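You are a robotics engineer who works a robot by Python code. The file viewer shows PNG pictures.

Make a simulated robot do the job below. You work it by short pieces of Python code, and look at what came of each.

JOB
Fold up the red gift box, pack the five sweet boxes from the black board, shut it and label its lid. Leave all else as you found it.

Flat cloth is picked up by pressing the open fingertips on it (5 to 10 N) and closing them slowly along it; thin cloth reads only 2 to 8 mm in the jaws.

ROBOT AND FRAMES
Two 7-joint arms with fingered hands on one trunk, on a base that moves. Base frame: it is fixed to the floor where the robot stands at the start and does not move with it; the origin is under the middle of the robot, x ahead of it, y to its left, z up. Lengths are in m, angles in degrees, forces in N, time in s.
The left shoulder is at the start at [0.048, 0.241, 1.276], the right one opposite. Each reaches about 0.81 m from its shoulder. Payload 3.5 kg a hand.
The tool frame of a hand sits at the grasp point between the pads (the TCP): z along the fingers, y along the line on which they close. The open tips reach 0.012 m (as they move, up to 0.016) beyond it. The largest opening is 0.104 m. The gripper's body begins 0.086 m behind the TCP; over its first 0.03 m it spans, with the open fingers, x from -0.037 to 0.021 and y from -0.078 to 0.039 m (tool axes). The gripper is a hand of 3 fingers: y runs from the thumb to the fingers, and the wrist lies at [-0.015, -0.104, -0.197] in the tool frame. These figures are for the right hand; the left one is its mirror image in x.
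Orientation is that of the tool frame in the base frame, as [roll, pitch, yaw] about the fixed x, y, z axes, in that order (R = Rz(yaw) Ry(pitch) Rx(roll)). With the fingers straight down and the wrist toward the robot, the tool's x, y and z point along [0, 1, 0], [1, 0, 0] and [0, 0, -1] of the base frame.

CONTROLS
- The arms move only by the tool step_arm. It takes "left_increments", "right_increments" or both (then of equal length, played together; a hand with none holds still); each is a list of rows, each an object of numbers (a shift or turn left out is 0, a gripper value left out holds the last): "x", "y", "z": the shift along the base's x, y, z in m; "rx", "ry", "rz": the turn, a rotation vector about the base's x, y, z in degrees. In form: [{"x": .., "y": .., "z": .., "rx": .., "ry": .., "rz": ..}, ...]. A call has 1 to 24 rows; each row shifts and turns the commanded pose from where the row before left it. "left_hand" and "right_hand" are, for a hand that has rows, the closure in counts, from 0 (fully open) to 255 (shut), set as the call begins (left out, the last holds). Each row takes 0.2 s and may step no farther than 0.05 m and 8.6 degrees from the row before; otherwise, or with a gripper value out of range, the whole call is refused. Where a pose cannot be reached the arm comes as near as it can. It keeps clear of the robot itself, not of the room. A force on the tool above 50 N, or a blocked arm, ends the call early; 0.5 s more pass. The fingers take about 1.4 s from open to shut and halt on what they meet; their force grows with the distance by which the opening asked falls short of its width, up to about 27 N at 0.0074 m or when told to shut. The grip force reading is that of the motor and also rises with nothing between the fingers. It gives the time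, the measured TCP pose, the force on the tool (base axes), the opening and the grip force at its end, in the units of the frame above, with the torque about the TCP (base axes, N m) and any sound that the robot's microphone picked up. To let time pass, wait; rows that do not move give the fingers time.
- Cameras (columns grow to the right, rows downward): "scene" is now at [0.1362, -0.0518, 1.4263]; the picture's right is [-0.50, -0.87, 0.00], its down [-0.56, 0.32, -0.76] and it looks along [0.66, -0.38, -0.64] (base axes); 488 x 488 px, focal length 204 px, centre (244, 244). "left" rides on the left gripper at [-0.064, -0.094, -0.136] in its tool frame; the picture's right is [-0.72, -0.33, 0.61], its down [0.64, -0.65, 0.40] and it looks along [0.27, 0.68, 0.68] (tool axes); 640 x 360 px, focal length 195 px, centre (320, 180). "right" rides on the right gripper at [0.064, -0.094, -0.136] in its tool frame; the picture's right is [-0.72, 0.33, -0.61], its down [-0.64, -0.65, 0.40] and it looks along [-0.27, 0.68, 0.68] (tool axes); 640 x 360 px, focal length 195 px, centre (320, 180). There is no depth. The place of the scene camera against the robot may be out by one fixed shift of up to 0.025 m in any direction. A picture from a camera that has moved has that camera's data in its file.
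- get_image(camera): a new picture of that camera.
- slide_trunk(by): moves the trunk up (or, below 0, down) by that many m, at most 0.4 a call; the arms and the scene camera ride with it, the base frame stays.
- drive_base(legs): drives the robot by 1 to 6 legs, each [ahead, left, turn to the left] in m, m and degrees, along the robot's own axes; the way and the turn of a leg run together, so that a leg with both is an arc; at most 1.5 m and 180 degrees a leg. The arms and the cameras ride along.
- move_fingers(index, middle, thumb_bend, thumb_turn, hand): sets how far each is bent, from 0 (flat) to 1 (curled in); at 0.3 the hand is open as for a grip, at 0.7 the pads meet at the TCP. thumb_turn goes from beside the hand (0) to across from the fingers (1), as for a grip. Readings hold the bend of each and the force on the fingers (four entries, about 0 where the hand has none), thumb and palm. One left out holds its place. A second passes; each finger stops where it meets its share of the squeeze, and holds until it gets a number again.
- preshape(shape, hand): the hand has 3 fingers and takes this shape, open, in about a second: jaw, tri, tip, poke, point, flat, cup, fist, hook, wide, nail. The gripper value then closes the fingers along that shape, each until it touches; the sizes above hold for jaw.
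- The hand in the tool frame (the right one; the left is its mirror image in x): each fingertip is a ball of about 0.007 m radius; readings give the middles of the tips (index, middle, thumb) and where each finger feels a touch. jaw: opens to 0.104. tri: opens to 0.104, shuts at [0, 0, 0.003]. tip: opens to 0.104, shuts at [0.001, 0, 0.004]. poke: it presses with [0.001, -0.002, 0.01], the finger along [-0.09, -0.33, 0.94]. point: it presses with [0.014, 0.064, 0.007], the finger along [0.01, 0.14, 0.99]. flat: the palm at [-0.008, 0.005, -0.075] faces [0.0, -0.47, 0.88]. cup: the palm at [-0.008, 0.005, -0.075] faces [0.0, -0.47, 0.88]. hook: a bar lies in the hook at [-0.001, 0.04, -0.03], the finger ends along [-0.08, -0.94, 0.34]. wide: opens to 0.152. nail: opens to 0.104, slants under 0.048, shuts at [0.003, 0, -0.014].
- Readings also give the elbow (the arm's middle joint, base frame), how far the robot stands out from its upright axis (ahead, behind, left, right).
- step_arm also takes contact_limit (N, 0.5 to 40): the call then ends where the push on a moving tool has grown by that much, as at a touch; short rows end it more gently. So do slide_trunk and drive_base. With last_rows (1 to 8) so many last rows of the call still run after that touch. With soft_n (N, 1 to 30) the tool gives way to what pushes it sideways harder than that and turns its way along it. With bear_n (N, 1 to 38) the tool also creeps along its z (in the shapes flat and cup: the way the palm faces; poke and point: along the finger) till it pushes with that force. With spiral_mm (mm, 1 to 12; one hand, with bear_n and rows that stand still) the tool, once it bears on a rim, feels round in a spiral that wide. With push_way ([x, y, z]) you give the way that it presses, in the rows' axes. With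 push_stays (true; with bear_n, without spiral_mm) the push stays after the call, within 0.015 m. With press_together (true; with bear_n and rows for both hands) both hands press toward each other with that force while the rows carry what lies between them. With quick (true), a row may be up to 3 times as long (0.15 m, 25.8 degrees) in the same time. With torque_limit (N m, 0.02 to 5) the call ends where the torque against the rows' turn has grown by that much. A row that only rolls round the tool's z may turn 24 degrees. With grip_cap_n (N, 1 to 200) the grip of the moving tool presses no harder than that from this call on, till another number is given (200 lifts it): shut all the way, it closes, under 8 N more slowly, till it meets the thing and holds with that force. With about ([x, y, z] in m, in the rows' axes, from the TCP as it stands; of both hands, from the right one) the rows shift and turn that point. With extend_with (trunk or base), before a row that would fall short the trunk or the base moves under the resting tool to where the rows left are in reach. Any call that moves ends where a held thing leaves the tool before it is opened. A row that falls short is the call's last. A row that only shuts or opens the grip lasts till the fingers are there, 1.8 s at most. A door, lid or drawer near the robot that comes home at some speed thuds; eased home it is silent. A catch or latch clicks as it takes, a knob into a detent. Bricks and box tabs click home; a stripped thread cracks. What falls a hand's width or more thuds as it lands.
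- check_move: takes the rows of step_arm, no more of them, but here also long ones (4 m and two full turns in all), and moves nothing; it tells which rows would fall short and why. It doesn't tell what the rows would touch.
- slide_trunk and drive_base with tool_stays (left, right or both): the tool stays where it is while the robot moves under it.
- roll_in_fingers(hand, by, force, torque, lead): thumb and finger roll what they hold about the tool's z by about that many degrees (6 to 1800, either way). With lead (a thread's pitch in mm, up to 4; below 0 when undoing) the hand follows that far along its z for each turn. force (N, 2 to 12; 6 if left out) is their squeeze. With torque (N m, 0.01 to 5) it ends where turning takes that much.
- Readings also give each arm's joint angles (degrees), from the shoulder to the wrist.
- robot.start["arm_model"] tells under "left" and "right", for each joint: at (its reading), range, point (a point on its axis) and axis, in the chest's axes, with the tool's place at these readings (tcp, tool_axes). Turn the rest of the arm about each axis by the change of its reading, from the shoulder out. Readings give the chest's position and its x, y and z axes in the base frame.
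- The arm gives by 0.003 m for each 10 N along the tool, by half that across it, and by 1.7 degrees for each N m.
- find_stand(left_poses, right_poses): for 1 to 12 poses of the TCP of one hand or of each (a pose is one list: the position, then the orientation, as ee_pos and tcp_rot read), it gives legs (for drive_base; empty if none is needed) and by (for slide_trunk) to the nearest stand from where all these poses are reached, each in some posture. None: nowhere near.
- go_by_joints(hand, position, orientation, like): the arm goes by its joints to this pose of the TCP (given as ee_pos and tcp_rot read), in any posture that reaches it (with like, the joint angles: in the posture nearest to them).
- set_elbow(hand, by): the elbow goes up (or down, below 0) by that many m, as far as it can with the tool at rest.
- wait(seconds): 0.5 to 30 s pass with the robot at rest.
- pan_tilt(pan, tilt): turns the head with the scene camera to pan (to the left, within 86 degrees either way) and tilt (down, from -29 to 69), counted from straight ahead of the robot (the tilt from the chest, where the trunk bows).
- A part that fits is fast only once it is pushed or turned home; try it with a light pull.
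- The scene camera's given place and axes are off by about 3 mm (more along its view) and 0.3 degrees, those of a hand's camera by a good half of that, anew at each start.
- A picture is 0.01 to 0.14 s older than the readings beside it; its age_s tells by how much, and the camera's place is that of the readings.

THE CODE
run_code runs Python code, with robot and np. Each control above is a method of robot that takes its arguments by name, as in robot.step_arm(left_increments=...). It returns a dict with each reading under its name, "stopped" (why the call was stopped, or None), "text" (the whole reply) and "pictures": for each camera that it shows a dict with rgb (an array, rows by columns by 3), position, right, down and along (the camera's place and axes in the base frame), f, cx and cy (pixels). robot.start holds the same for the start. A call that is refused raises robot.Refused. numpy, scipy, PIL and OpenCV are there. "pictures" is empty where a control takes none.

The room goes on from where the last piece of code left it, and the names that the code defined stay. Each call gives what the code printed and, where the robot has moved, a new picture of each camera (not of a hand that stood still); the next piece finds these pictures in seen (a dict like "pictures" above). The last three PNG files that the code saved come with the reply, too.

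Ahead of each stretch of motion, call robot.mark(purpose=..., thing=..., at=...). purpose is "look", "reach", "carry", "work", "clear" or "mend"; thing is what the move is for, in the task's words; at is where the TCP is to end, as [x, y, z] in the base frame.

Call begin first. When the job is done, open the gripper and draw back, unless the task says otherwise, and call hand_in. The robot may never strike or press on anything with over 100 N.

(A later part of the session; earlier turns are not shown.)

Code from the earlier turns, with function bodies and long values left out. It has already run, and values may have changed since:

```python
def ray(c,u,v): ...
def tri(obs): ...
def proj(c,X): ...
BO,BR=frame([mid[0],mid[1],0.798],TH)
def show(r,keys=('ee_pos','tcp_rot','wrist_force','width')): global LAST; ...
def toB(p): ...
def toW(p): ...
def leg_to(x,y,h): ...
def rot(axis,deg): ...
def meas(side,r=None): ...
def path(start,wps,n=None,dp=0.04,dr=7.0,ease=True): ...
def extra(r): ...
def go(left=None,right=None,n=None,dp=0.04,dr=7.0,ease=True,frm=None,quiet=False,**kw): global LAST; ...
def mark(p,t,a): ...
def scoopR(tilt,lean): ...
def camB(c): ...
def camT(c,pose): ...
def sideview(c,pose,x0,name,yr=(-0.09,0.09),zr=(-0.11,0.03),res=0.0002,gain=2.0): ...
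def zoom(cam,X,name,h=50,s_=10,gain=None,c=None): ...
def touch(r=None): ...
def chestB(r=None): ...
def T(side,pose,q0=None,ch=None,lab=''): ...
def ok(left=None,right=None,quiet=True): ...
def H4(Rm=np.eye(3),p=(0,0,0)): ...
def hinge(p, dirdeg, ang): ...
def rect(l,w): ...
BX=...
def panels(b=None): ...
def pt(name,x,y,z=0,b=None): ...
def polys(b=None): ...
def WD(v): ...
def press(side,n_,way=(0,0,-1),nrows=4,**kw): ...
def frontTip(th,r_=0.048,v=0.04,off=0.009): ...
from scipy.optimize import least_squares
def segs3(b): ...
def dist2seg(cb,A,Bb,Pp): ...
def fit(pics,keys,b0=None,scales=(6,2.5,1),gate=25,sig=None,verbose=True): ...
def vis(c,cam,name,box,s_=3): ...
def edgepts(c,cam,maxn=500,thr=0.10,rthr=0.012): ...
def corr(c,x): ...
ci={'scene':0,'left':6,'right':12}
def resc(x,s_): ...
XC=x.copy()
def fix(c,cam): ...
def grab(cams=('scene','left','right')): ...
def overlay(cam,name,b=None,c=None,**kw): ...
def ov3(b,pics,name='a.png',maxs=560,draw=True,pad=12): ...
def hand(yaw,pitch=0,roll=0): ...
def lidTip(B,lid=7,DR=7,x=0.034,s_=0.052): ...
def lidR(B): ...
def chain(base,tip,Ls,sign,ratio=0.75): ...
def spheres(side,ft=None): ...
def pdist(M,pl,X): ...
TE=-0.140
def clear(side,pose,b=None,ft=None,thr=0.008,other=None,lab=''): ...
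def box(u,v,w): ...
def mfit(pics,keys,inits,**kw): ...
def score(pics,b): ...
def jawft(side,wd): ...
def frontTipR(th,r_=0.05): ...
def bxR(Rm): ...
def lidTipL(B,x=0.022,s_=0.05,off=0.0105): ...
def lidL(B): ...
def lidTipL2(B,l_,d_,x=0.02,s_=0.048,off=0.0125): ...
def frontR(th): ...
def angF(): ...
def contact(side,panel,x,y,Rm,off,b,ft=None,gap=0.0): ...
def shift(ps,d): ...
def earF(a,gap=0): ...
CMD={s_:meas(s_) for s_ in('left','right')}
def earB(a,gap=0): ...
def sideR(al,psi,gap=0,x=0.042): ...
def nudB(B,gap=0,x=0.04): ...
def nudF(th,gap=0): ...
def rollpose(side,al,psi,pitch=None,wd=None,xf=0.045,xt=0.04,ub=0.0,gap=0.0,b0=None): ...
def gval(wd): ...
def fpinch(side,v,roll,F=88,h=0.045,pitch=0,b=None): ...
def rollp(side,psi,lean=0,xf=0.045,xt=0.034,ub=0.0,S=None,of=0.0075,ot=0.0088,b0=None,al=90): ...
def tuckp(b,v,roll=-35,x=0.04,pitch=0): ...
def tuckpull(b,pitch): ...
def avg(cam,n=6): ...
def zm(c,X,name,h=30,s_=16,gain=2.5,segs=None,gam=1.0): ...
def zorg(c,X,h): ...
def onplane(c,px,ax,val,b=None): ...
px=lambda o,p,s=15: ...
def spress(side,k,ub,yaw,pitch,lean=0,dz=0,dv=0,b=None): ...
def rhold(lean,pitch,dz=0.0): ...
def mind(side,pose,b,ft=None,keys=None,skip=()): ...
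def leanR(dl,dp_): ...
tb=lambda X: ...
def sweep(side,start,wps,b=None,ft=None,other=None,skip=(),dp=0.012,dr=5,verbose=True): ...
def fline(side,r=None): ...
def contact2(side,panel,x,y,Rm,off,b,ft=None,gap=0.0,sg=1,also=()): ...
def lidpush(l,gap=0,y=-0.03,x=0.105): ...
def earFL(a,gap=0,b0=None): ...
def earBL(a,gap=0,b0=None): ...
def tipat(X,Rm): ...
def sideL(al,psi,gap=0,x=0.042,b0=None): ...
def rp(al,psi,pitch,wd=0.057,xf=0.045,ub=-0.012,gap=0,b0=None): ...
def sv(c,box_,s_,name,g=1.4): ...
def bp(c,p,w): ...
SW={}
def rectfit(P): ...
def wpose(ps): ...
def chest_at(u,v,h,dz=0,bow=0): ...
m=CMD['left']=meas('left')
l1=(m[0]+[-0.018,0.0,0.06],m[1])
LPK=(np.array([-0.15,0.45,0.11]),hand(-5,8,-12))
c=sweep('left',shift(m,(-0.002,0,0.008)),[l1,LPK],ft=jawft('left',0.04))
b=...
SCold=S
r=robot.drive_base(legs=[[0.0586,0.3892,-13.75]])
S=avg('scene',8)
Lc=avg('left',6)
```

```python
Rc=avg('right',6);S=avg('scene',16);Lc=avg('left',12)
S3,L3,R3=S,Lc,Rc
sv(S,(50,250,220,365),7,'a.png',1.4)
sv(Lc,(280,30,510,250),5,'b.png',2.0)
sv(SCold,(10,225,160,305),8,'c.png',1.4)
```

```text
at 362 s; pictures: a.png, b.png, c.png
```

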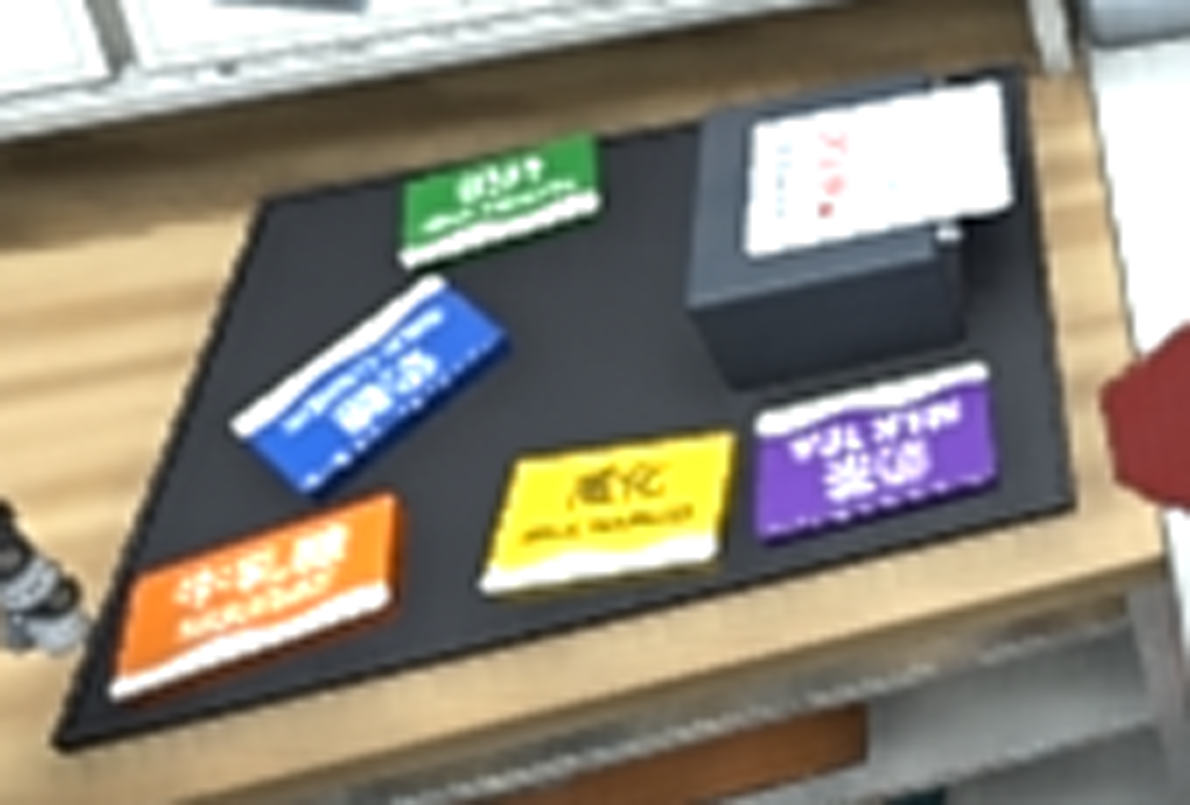

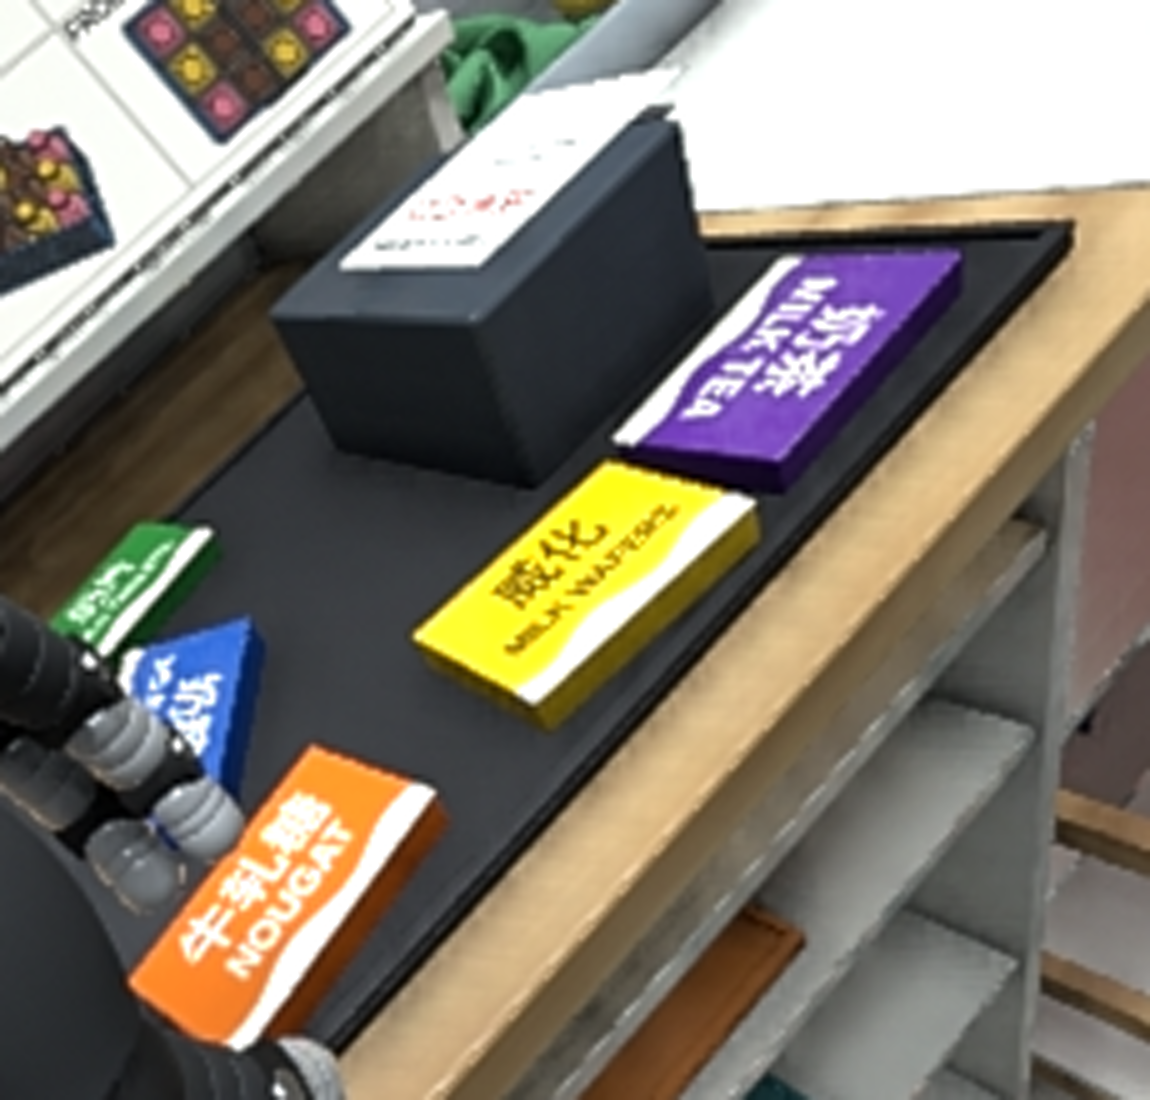

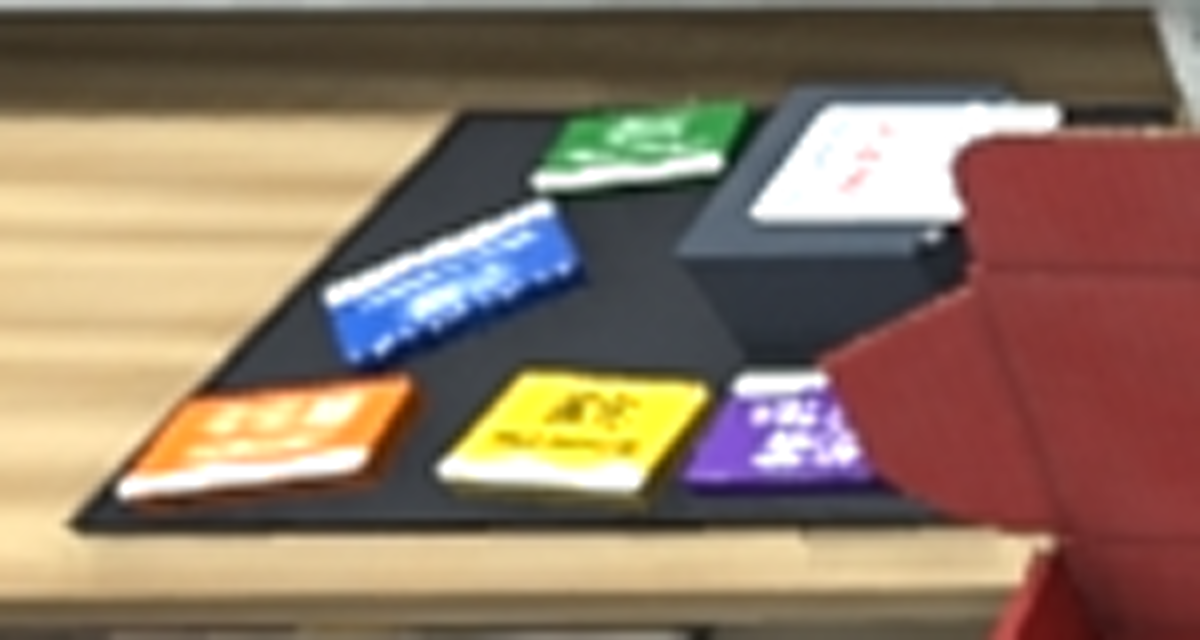

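```python
print(S['cx'],Lc['cx'])
def P_(c,o,s,p): return (c,o[0]+p[0]/s+(c['cx']-round(c['cx']+0.01)),o[1]+p[1]/s+(c['cx']-round(c['cx']+0.01)))
A=lambda *p:P_(S3,(50,250),7,p); Bq=lambda *p:P_(L3,(280,30),5,p); Cq=lambda *p:P_(SCold,(10,225),8,p)
obs={
'or_FR':[A(390,597),Bq(438,790),Cq(368,462)],'or_BR':[A(395,492),Bq(312,745),Cq(412,376)],'or_BL':[A(133,577),Bq(130,985),Cq(190,400)],'or_FL':[A(110,698),Cq(116,498)],
'ye_FL':[A(480,590),Bq(530,703),Cq(437,478)],'ye_FR':[A(717,557),Bq(756,502),Cq(642,490)],'ye_BR':[A(735,433),Bq(607,461),Cq(710,385)],'ye_BL':[A(517,455),Bq(412,637),Cq(525,371)],
'pu_FL':[A(757,537),Bq(780,462),Cq(685,482)],'pu_FR':[A(997,483),Bq(962,251)],'pu_BR':[A(987,363),Bq(783,257)],'pu_BL':[A(757,412),Bq(612,441),Cq(737,374)],
'bl_FR':[A(507,335),Bq(248,617),Cq(582,267)],'bl_BR':[A(437,276),Bq(130,650),Cq(550,200)],'bl_BL':[A(230,428),Cq(322,292)],'bl_FL':[A(305,492),Cq(350,363)],
'gr_FR':[A(599,205),Bq(213,530),Cq(722,168)],'gr_BR':[A(594,134),Bq(138,522),Cq(748,100)],'gr_FL':[A(401,265),Bq(88,660),Cq(530,190)],'gr_BL':[A(405,182),Cq(572,110)],
'blk_FLt':[A(690,305),Bq(475,322),Cq(680,255)],'blk_FRt':[A(935,258),Bq(672,122)],'blk_BLt':[A(708,113),Bq(273,315),Cq(797,88)],'blk_FLb':[A(733,390),Bq(535,487),Cq(748,362)],
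'lab_FL':[A(748,255),Bq(487,266),Cq(750,220)],'lab_BL':[A(754,123),Bq(341,268),Cq(822,104)],'lab_FR':[A(1012,208),Bq(682,68)],'lab_BR':[A(1001,82),Bq(520,98),Cq(1062,105)],
'brd_FR':[A(1075,505),Bq(1072,224)],'brd_FL':[A(57,742),Cq(72,523)],
}
XP={}
for k,o in obs.items():
    X,e=tri(o);XP[k]=toB(X);print(k,XP[k].round(4),(np.array(e)*1000).round(1))
print('yellow FL bottom along left cam')
```

```text
244.0 320.0
or_FR [0.1062 0.6612 0.0285] [0.9 1.4 1.7]
or_BR [0.1535 0.6697 0.0314] [1.9 1.8 2.3]
or_BL [0.1377 0.7624 0.0328] [1.  3.  2.1]
or_FL [0.0859 0.7538 0.0338] [0.6 0.6]
ye_FL [0.1    0.6255 0.0291] [1.1 1.2 1.2]
ye_FR [0.0941 0.5331 0.0251] [2.2 1.  1.5]
ye_BR [0.1494 0.5293 0.0289] [2.7 1.4 2.8]
ye_BL [0.1577 0.6202 0.0308] [2.1 2.8 1.8]
pu_FL [0.0981 0.5164 0.0255] [1.5 0.6 1.2]
pu_FR [0.1019 0.4141 0.0225] [2.6 2.6]
pu_BR [0.1619 0.4145 0.0231] [0.5 0.5]
pu_BL [0.156  0.5197 0.0292] [2.6 2.5 2.8]
bl_FR [0.2301 0.638  0.0277] [1.1 0.6 0.7]
bl_BR [0.2713 0.6755 0.0318] [0.9 2.5 2.6]
bl_BL [0.2006 0.742  0.0394] [1.2 1.2]
bl_FL [0.1612 0.7039 0.0344] [0. 0.]
gr_FR [0.3032 0.6058 0.0263] [0.8 1.8 1.5]
gr_BR [0.3559 0.6165 0.028 ] [2.2 1.8 3.1]
gr_FL [0.2789 0.6904 0.0353] [0.9 0.6 0.3]
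gr_BL [0.3346 0.6993 0.0399] [1.9 1.9]
blk_FLt [0.1818 0.5343 0.0838] [1.8 1.1 1.9]
blk_FRt [0.1846 0.4272 0.082 ] [1.6 1.6]
blk_BLt [0.2971 0.5351 0.0854] [1.6 3.1 3.4]
blk_FLb [0.1802 0.5347 0.0145] [1.9 0.4 1.9]
lab_FL [0.1994 0.5092 0.0877] [1.7 2.8 2.6]
lab_BL [0.2778 0.5105 0.0905] [2.3 4.8 4. ]
lab_FR [0.2056 0.3911 0.0822] [2.1 2.1]
lab_BR [0.282  0.3931 0.087 ] [3.4 2.3 3.7]
brd_FR [0.0886 0.3821 0.0101] [1.5 1.5]
brd_FL [0.0784 0.7737 0.025 ] [0.1 0.1]
yellow FL bottom along left cam
at 362 s; pictures: none, as the robot has not moved
```

```python
print(XC,ci)
obs={k:[(c,x-0.5,y-0.5) for c,x,y in o] for k,o in obs.items()}
for k,o in obs.items():
    X,e=tri(o);XP[k]=toB(X);print(k,XP[k].round(4),(np.array(e)*1000).round(1))
```

```text
[  0.0139   0.0888  -0.0164   8.5093   3.078    1.1104   0.0167   0.0933   0.0245   2.6885   1.8027  -1.8775  -0.0748   0.057    0.1483  -0.4284
   1.7216  -2.3225   3.748   -5.6742   0.5112   0.2675  -5.8056   1.7637   0.2335 -36.0115   3.9007   1.0052 -34.6122   4.8321  -0.2862] {'scene': 0, 'left': 6, 'right': 12}
or_FR [0.1064 0.6617 0.0307] [0.9 2.  2. ]
or_BR [0.1537 0.6701 0.0337] [1.9 2.4 2.6]
or_BL [0.1377 0.7624 0.0352] [1.3 3.7 2.4]
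or_FL [0.0861 0.7536 0.0365] [0.6 0.6]
ye_FL [0.1002 0.6261 0.0312] [1.1 0.7 1.1]
ye_FR [0.0945 0.534  0.0272] [2.1 0.8 1.7]
ye_BR [0.1497 0.5302 0.0311] [2.6 1.9 3. ]
ye_BL [0.1579 0.6208 0.033 ] [2.4 3.4 2. ]
pu_FL [0.0985 0.5173 0.0276] [1.4 0.7 1.4]
pu_FR [0.1024 0.4152 0.0243] [2.2 2.2]
pu_BR [0.1623 0.4157 0.0251] [0. 0.]
pu_BL [0.1563 0.5207 0.0314] [2.7 3.  3. ]
bl_FR [0.2302 0.6385 0.0302] [1.  0.4 0.9]
bl_BR [0.2712 0.676  0.0343] [1.  3.2 3. ]
bl_BL [0.2005 0.742  0.0424] [1.1 1.1]
bl_FL [0.1613 0.704  0.0373] [0.1 0.1]
gr_FR [0.3032 0.6065 0.0289] [1.1 2.5 1.8]
gr_BR [0.3558 0.6172 0.0307] [2.  2.4 3.4]
gr_FL [0.2788 0.6908 0.0378] [1.3 1.3 0.1]
gr_BL [0.3344 0.6996 0.043 ] [1.9 1.9]
blk_FLt [0.1821 0.5351 0.0858] [1.8 1.7 2.2]
blk_FRt [0.185  0.4282 0.0837] [1.1 1.1]
blk_BLt [0.2972 0.536  0.0876] [1.7 3.8 3.7]
blk_FLb [0.1805 0.5356 0.0168] [2.2 0.5 1.8]
lab_FL [0.1996 0.5101 0.0897] [1.9 3.4 2.9]
lab_BL [0.2779 0.5114 0.0926] [2.6 5.5 4.3]
lab_FR [0.206  0.3922 0.0839] [1.6 1.6]
lab_BR [0.2823 0.3944 0.0892] [3.3 2.8 4. ]
brd_FR [0.0891 0.3832 0.0119] [1.1 1.1]
brd_FL [0.0785 0.7735 0.0278] [0.1 0.1]
at 362 s; pictures: none, as the robot has not moved
```

```python
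for k,o in obs.items():
    o2=[x for x in o if x[0] is not SCold]
    if len(o2)>1:
        X,e=tri(o2);XP[k]=toB(X);print(k,XP[k].round(4),(np.array(e)*1000).round(1))
pics={'scene':S3,'left':L3,'right':R3}
b=fit(pics,['u','v','yaw','lid','DL','DR','T'],BX)
for k in pics: fit({k:pics[k]},['u','v','yaw'],BX)
ov3(b,pics,'a.png')
```

```text
or_FR [0.1069 0.6615 0.0284] [0.9 0.9]
or_BR [0.1558 0.6698 0.0298] [1. 1.]
or_BL [0.1371 0.7625 0.0341] [2.5 2.5]
ye_FL [0.1015 0.6257 0.0299] [0.4 0.4]
ye_FR [0.0955 0.5329 0.0249] [0.7 0.7]
ye_BR [0.1516 0.5285 0.0273] [0.3 0.3]
ye_BL [0.1596 0.6201 0.0301] [2.5 2.5]
pu_FL [0.0993 0.5164 0.0257] [0. 0.]
pu_FR [0.1024 0.4152 0.0243] [2.2 2.2]
pu_BR [0.1623 0.4157 0.0251] [0. 0.]
pu_BL [0.1585 0.5189 0.0275] [1.6 1.6]
bl_FR [0.2317 0.6383 0.0288] [0. 0.]
bl_BR [0.273  0.6757 0.0312] [1.6 1.6]
gr_FR [0.3045 0.6061 0.0269] [1.5 1.5]
gr_BR [0.3586 0.6164 0.027 ] [0.4 0.4]
gr_FL [0.279  0.6908 0.0377] [1.3 1.3]
blk_FLt [0.1838 0.5339 0.0834] [0.6 0.6]
blk_FRt [0.185  0.4282 0.0837] [1.1 1.1]
blk_BLt [0.2994 0.5347 0.0843] [1.8 1.8]
blk_FLb [0.1826 0.5347 0.0154] [0.9 0.9]
lab_FL [0.2011 0.5087 0.087 ] [2. 2.]
lab_BL [0.2806 0.5096 0.0887] [3.2 3.2]
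lab_FR [0.206  0.3922 0.0839] [1.6 1.6]
lab_BR [0.2857 0.3912 0.0852] [0.6 0.6]
brd_FR [0.0891 0.3832 0.0119] [1.1 1.1]
{'u': -0.0398, 'v': 0.1993, 'yaw': -2.4, 'lid': -6.4, 'DL': 24.9, 'DR': -6.9, 'T': 0.0} inl [0.81, 0.55, 0.52] cost 712.3
{'u': -0.0413, 'v': 0.1978, 'yaw': -1.0} inl [0.91] cost 75.1
{'u': -0.0376, 'v': 0.2045, 'yaw': -0.8} inl [0.78] cost 112.4
{'u': -0.0408, 'v': 0.1972, 'yaw': -1.5} inl [0.59] cost 340.5
at 362 s; pictures: a.png
```

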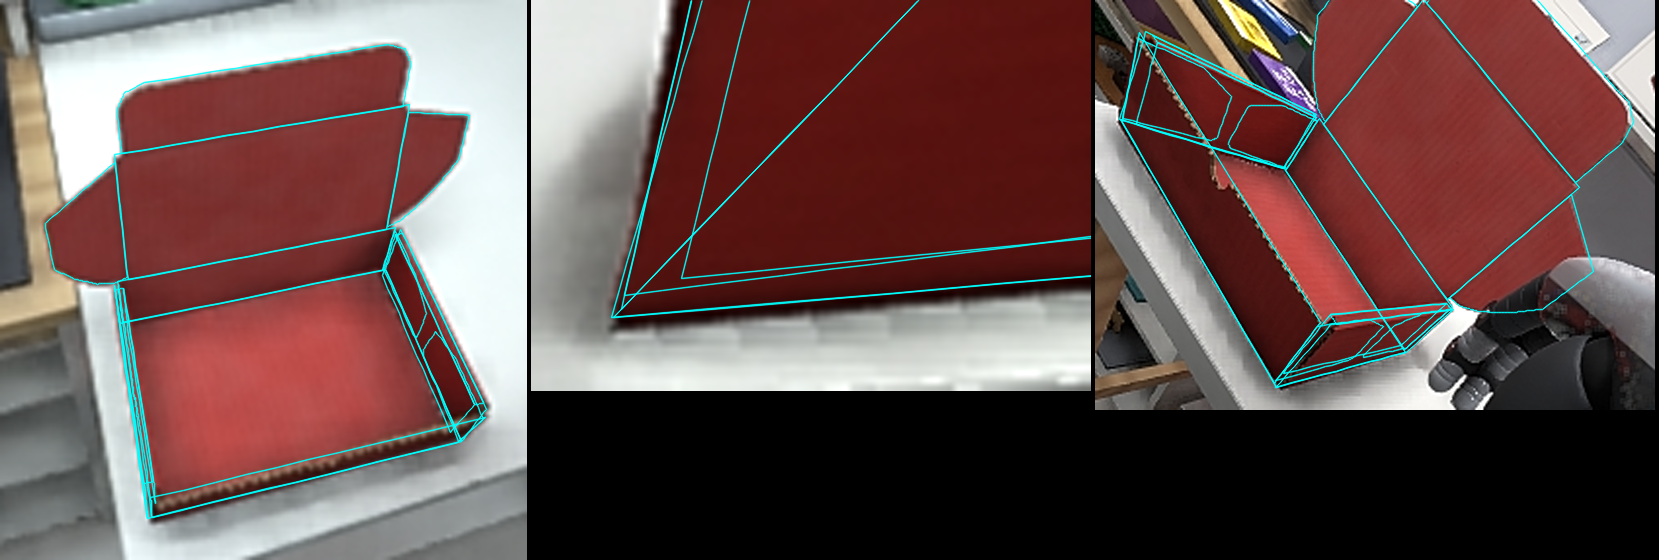

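```python
BX.update(u=-0.0405,v=0.1985,yaw=-1.2,lid=-6.5,DL=22,DR=-4)
def vdrop(o,X):
    c,x,y=o;p,d=ray(c,x-0.5,y-0.5);p=toB(p);d=BR.T@d
    t=((X[:2]-p[:2])@d[:2])/(d[:2]@d[:2]);return p+t*d
for k,top,bot in (('ye_FL',Bq(530,703),Bq(547,731)),('pu_FL',Bq(780,462),Bq(783,492)),('or_FR',Bq(438,790),Bq(449,822)),('ye_FR',Bq(756,502),Bq(760,532)),('bl_FR',Bq(248,617),Bq(266,648)),('gr_FR',Bq(213,530),Bq(224,551))):
    X=bp(L3,(top[1]-0.5,top[2]-0.5),0.027);print(k,X.round(4),vdrop(bot,X).round(4))
sv(S3,(150,205,230,285),12,'a.png',1.2)
sv(L3,(320,10,400,90),12,'b.png',2.2)
sv(SCold,(120,185,200,265),12,'c.png',1.2)
```

```text
ye_FL [0.1044 0.6241 0.027 ] [0.1037 0.6231 0.0134]
pu_FL [0.0983 0.5177 0.027 ] [0.0986 0.518  0.0157]
or_FR [0.1069 0.661  0.027 ] [0.1077 0.6627 0.0126]
ye_FR [0.0947 0.5347 0.027 ] [0.095  0.5349 0.0155]
bl_FR [0.2342 0.6374 0.027 ] [0.2344 0.6382 0.0099]
gr_FR [0.3016 0.6062 0.027 ] [0.3019 0.6071 0.015 ]
at 362 s; pictures: a.png, b.png, c.png
```

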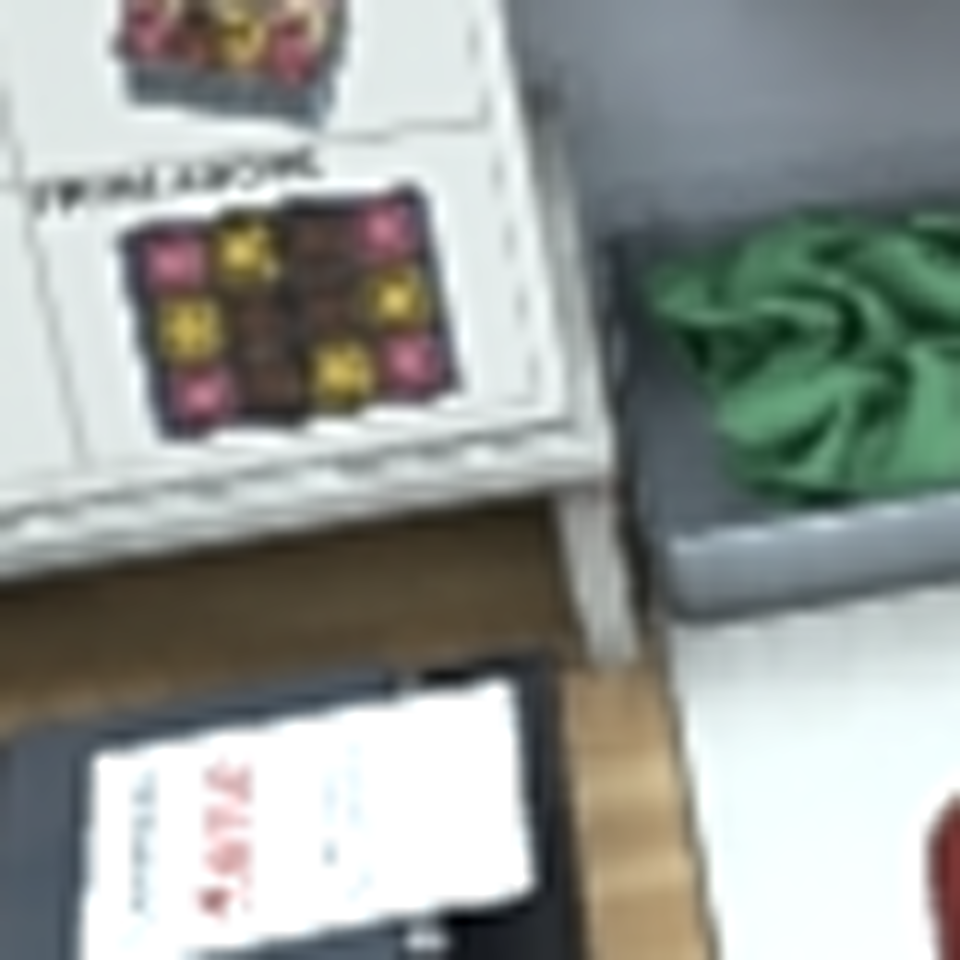

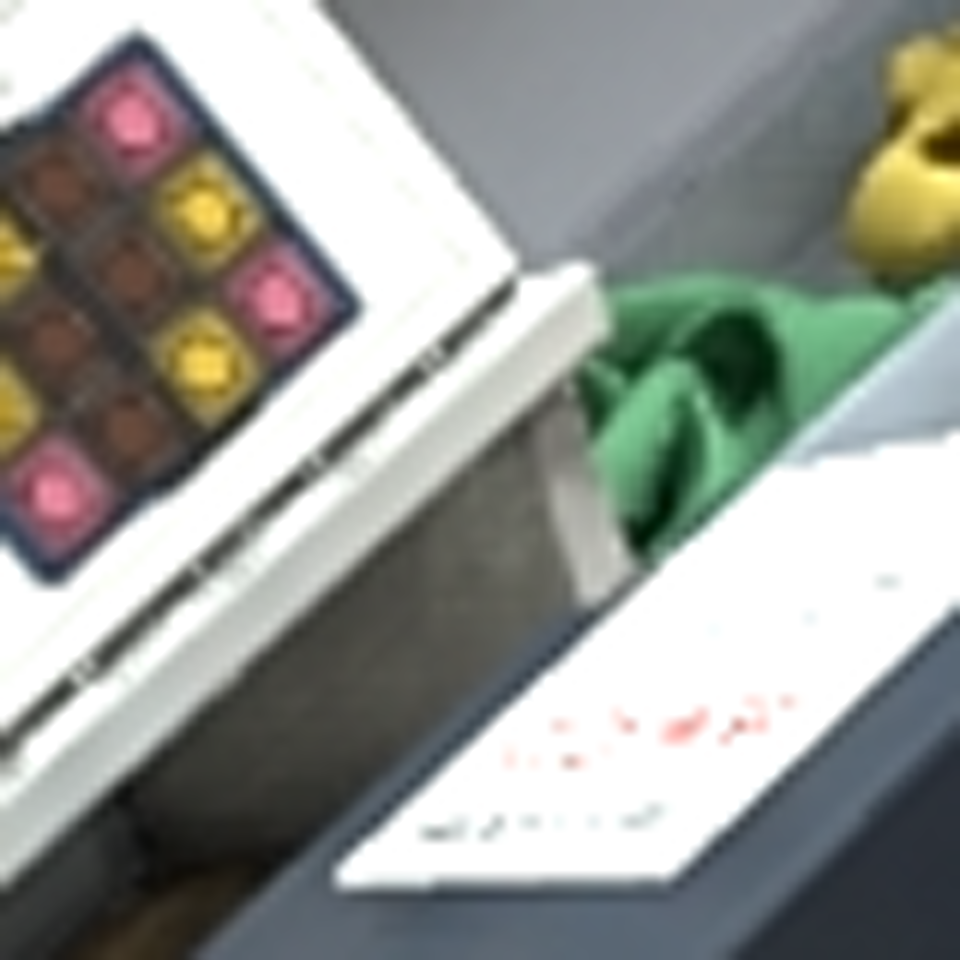

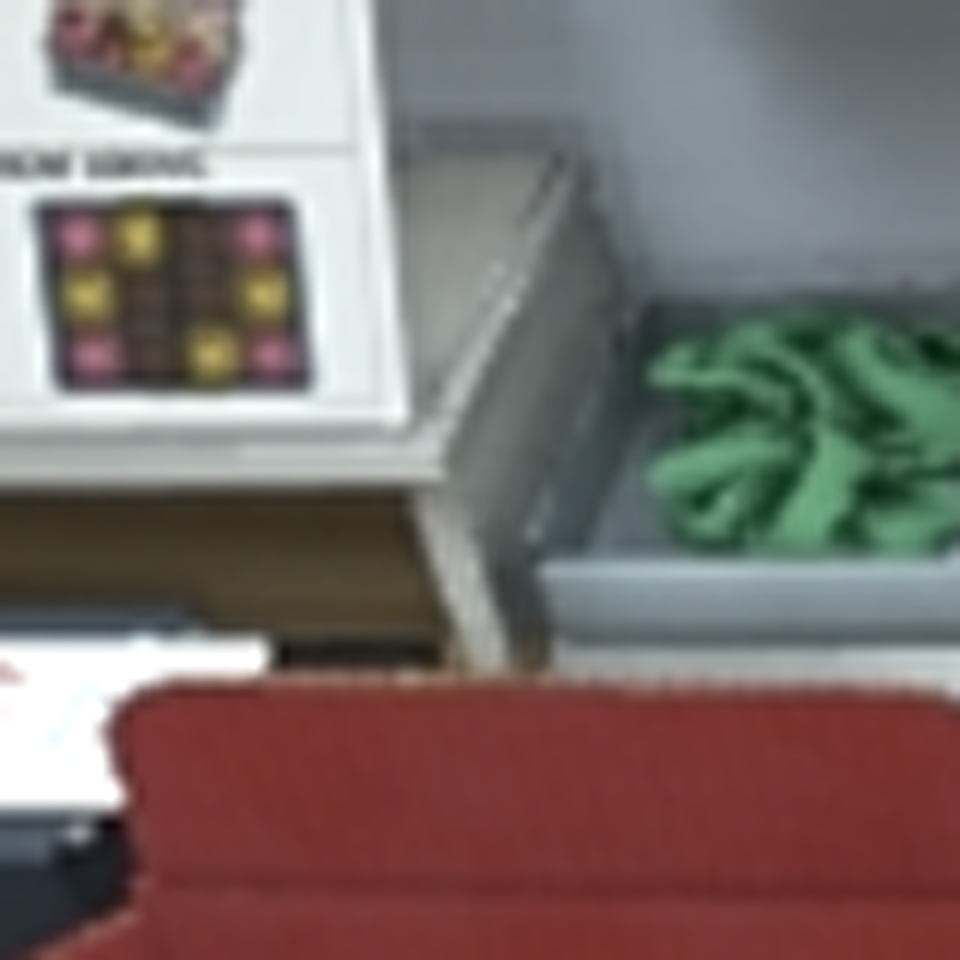

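```python
def Q(c,o,s,p): return (c,o[0]+p[0]/s-0.5,o[1]+p[1]/s-0.5)
X,e=tri([Q(S3,(150,205),12,(608,478)),Q(L3,(320,10),12,(612,328)),Q(SCold,(120,185),12,(443,485))]);print('ledge lower front right',toB(X),e)
X,e=tri([Q(S3,(150,205),12,(606,447)),Q(L3,(320,10),12,(590,262)),Q(SCold,(120,185),12,(443,445))]);print('ledge top front right',toB(X),e)
X,e=tri([Q(S3,(150,205),12,(572,420)),Q(L3,(320,10),12,(518,272)),Q(SCold,(120,185),12,(410,425))]);print('poster corner',toB(X),e)
# joint fit of rectangles with common height and a small scene-camera shift
names={'or':'orange','ye':'yellow','pu':'purple','bl':'blue','gr':'green'}
def corner(x,k,h):
    sx={'F':-1,'B':1}[k[0]];sy={'L':1,'R':-1}[k[1]]
    return np.r_[x[:2],h]+rot([0,0,1],x[2])@[sx*x[4]/2,sy*x[3]/2,0]
def res(z):
    out=[]
    for i,n in enumerate(names):
        x=z[5*i:5*i+5]
        for k in('FL','FR','BL','BR'):
            for c,px,py in obs[n+'_'+k]:
                if c is SCold: continue
                cb=camB(c)
                if c is S3: cb=dict(cb,position=cb['position']+z[26:29])
                x2=x.copy()
                if c is S3: x2[3:]+=z[29]
                out+=list((proj(cb,corner(x2,k,z[25]))-[px,py])*(1.0 if c is L3 else 1.5))
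    return np.r_[out,z[26:29]/0.003]
z0=np.r_[np.concatenate([[*SW[v][0][:2],SW[v][3],0.095,0.056] for v in names.values()]),0.027,0,0,0,0]
o=least_squares(res,z0,loss='soft_l1',f_scale=0.5,x_scale=np.r_[np.tile([.001,.001,1,.001,.001],5),[.001]*5]);z=o.x
print(z[25:],np.abs(res(z)).mean())
SW2={v:z[5*i:5*i+5].copy() for i,v in enumerate(names.values())}
for k,v in SW2.items(): print(k,v.round(4))
HT=z[25]
segs=[[corner(v,k,HT) for k in('FL','FR','BR','BL','FL')] for v in SW2.values()]
zm(L3,[0.17,0.62,0.02],'a.png',h=120,s_=4.5,gain=2,segs=segs)
zm(S3,[0.2,0.6,0.02],'b.png',h=75,s_=7,gain=1.3,segs=segs)
```

```text
ledge lower front right [0.3493 0.3567 0.1035] [0.0008444071044120328, 0.002117063491430688, 0.001977210668634515]
ledge top front right [0.3527 0.3547 0.1154] [0.001094730985159902, 0.0029715827511842562, 0.004008031882132721]
poster corner [0.3592 0.3653 0.1212] [0.0015388696703286602, 0.0029110133209591564, 0.003167612612914385]
[ 0.0212  0.0019 -0.0075 -0.0014  0.0019] 0.39310641841736604
orange [0.1301 0.7111 9.3547 0.0975 0.0506]
yellow [ 0.1328  0.572  -5.6242  0.0928  0.0577]
purple [0.135  0.4604 1.4339 0.1018 0.0596]
blue [ 0.2286  0.6904 43.2763  0.0975  0.0576]
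green [ 0.3323  0.6525 10.3087  0.0909  0.0565]
at 362 s; pictures: a.png, b.png
```

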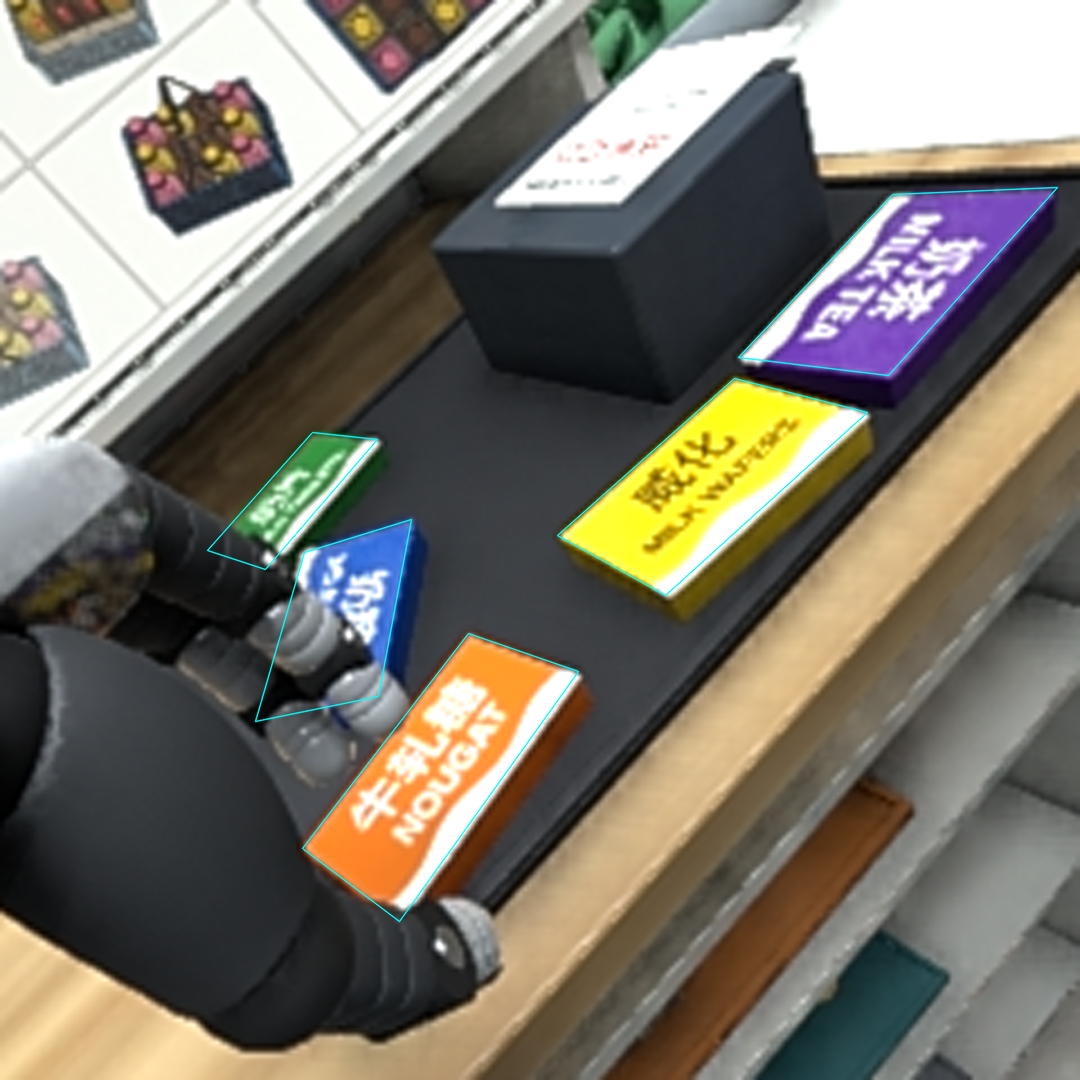

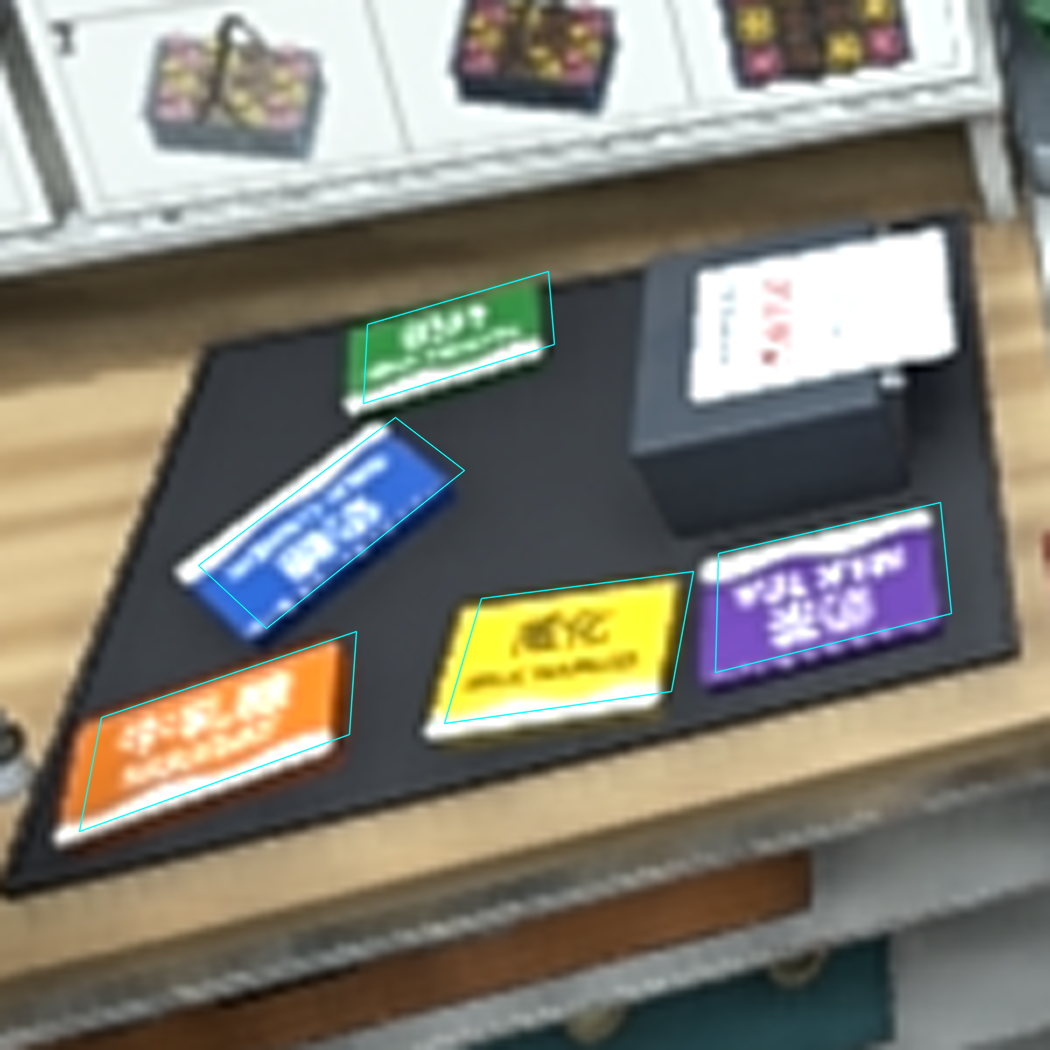

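```python
WB=0.008
TH={'orange':0.014,'yellow':0.013,'purple':0.012,'blue':0.016,'green':0.013}
OBJ={k:(np.array([v[0],v[1],WB+TH[k]/2]),rot([0,0,1],v[2]),np.array([v[4],v[3],TH[k]])/2) for k,v in SW2.items()}
I3=np.eye(3)
def aabb(lo,hi): lo=np.array(lo);hi=np.array(hi);return ((lo+hi)/2,I3,(hi-lo)/2)
OBJ['block']=aabb([0.185,0.42,0.008],[0.305,0.533,0.083]);OBJ['label']=aabb([0.204,0.385,0.08],[0.29,0.51,0.088])
OBJ['shelf']=aabb([0.058,0.355,-0.03],[0.6,1.6,0.003]);OBJ['board']=aabb([0.088,0.378,0],[0.37,0.785,WB])
OBJ['ledge']=aabb([0.350,0.35,0.098],[0.6,1.6,0.12]);OBJ['ledgeside']=aabb([0.355,0.35,0.0],[0.6,0.375,0.12])
Rp=rot([0,1,0],10);OBJ['poster']=(np.array([0.36,0.98,0.12])+Rp@[0.005,0,0.15],Rp,np.array([0.005,0.62,0.15]))
def sdf(o,X):
    q=np.abs((X-o[0])@o[1])-o[2];return np.linalg.norm(np.maximum(q,0),axis=1)+np.minimum(q.max(1),0)
def heldpts(h):
    c,Rh,hs=h;P=[]
    for sx in np.linspace(-1,1,5):
        for sy in np.linspace(-1,1,7):
            if abs(sx)==1 or abs(sy)==1:
                for sz in(-1,1): P.append(c+Rh@(hs*[sx,sy,sz]))
    return np.array(P)
def sweepE(side,start,wps,ft=None,held=None,b=None,other=None,skip=(),dp=0.01,dr=4,n=7,verbose=True):
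    b=BX if b is None else b;res={};nm,Pp,rs=spheres(side,ft);nm=list(nm)
    if held is not None:
        Hp=heldpts(held);Pp=np.vstack([Pp,Hp]);rs=np.r_[rs,np.zeros(len(Hp))];nm+=['held']*len(Hp)
    PN=panels(b);W=[start]+(path(start,wps,dp=dp,dr=dr,ease=False) if wps else [])
    if other is not None:
        n2,P2,r2=spheres('left' if side=='right' else 'right',other[1]);X2=other[0][0]+P2@other[0][1].T
    for j,w in enumerate(W):
        X=w[0]+Pp@w[1].T;c=[]
        for k,(M,pl) in PN.items():
            if k not in skip: d=pdist(M,pl,X)-rs-0.0015;i=d.argmin();c.append((k,d[i],nm[i]))
        for k,o in list(OBJ.items())+[('table',aabb([TE,-0.38,-0.02],[0.55,0.35,0.001]))]:
            if k not in skip: d=sdf(o,X)-rs;i=d.argmin();c.append((k,d[i],nm[i]))
        if other is not None:
            D=np.linalg.norm(X[:,None]-X2[None],axis=2)-rs[:,None]-r2[None];i,k=np.unravel_index(D.argmin(),D.shape);c.append(('other',D.min(),nm[i]+'/'+n2[k]))
        for k,d,n_ in c:
            if k not in res or d<res[k][0]: res[k]=(d,n_,j)
    out=sorted([(round(v[0]*1000),k,v[1],f'{v[2]+1}/{len(W)}') for k,v in res.items()])
    if verbose: print(out[:n])
    return out[0][0]
def gpose(k,long=False,roll=0,off=(0,0),h=0.016):
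    v=SW2[k];Rm=hand(v[2]-(90 if long else 0),0,roll)
    return (np.r_[v[:2],WB+h]+rot([0,0,1],v[2])@[off[0],off[1],0],Rm)
print(hand(-90,0,15).round(2))
for k,lg,ro,wd in(('blue',0,0,0.078),('yellow',0,0,0.078),('orange',0,0,0.072),('green',1,0,0.104),('green',1,-15,0.104),('green',1,15,0.104),('green',1,22,0.104),('purple',1,0,0.12),('purple',1,12,0.12)):
    G=gpose(k,lg,ro);print(k,lg,ro);sweepE('left',G,[],jawft('left',wd),n=5);T('left',G)
```

```text
[[ 0.97  0.    0.26]
 [ 0.   -1.    0.  ]
 [ 0.26  0.   -0.97]]
blue 0 0
[(1, 'board', 'indextip', '1/1'), (6, 'shelf', 'indextip', '1/1'), (9, 'blue', 'thumb2', '1/1'), (25, 'orange', 'thumb2', '1/1'), (31, 'green', 'index2', '1/1')]
 [ 25.  23.  -6.  75.  -7. -74.  60.] e 0.0 0.0 margin 41 elbow [-0.13  0.68  0.23] wrist [0.15 0.62 0.22]
yellow 0 0
[(1, 'board', 'indextip', '1/1'), (6, 'shelf', 'indextip', '1/1'), (9, 'yellow', 'index2', '1/1'), (18, 'block', 'index0', '1/1'), (43, 'purple', 'index2', '1/1')]
 [  6.  33. -16. 104.  13. -63.  33.] e 0.0 0.0 margin 40 elbow [-0.21  0.75  0.22] wrist [0.03 0.58 0.22]
orange 0 0
[(-3, 'blue', 'index2', '1/1'), (1, 'board', 'indextip', '1/1'), (6, 'shelf', 'indextip', '1/1'), (10, 'orange', 'index2', '1/1'), (76, 'yellow', 'thumb2', '1/1')]
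 [ -5.  40.   1. 101.  19. -58.  36.] e 0.0 0.0 margin 43 elbow [-0.24  0.79  0.24] wrist [0.03 0.69 0.22]
green 1 0
[(-16, 'poster', 'wrist', '1/1'), (-14, 'ledge', 'palm', '1/1'), (5, 'board', 'indextip', '1/1'), (6, 'green', 'thumb2', '1/1'), (10, 'shelf', 'indextip', '1/1')]
 [  69.   25.  -33.    2.   80.  -75. -107.] e 0.101 4.5 margin 0 elbow [0.   0.65 0.38] wrist [0.31 0.75 0.22]
green 1 -15
[(-67, 'poster', 'wrist', '1/1'), (-30, 'ledge', 'palm', '1/1'), (2, 'board', 'middletip', '1/1'), (6, 'green', 'thumb2', '1/1'), (7, 'shelf', 'middletip', '1/1')]
 [ 71.  26. -37.   2.  77. -86. -97.] e 0.143 7.0 margin 0 elbow [0.   0.65 0.39] wrist [0.36 0.76 0.21]
green 1 15
[(3, 'board', 'indextip', '1/1'), (6, 'green', 'thumb2', '1/1'), (6, 'ledge', 'middle0', '1/1'), (8, 'shelf', 'indextip', '1/1'), (19, 'poster', 'palm', '1/1')]
 [  66.   25.  -29.    2.   84.  -63. -119.] e 0.06 2.4 margin 0 elbow [-0.    0.65  0.37] wrist [0.26 0.75 0.21]
green 1 22
[(3, 'board', 'indextip', '1/1'), (6, 'green', 'thumb2', '1/1'), (8, 'shelf', 'indextip', '1/1'), (14, 'ledge', 'middle0', '1/1'), (30, 'poster', 'palm', '1/1')]
 [  64.   25.  -26.    2.   87.  -57. -126.] e 0.041 1.7 margin 0 elbow [-0.01  0.65  0.36] wrist [0.24 0.74 0.21]
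purple 1 0
[(-8, 'yellow', 'thumbtip', '1/1'), (5, 'board', 'middletip', '1/1'), (7, 'purple', 'index2', '1/1'), (10, 'shelf', 'middletip', '1/1'), (28, 'block', 'middle0', '1/1')]
 [ 38.  33. -41.  73.  78. -64. -62.] e 0.0 0.0 margin 51 elbow [-0.09  0.71  0.27] wrist [0.13 0.56 0.22]
purple 1 12
[(-8, 'yellow', 'thumbtip', '1/1'), (4, 'board', 'indextip', '1/1'), (7, 'purple', 'index2', '1/1'), (9, 'shelf', 'indextip', '1/1'), (38, 'block', 'middletip', '1/1')]
 [ 30.  37. -40.  85.  68. -54. -60.] e 0.0 0.0 margin 59 elbow [-0.11  0.73  0.26] wrist [0.09 0.56 0.22]
at 362 s; pictures: none, as the robot has not moved
```

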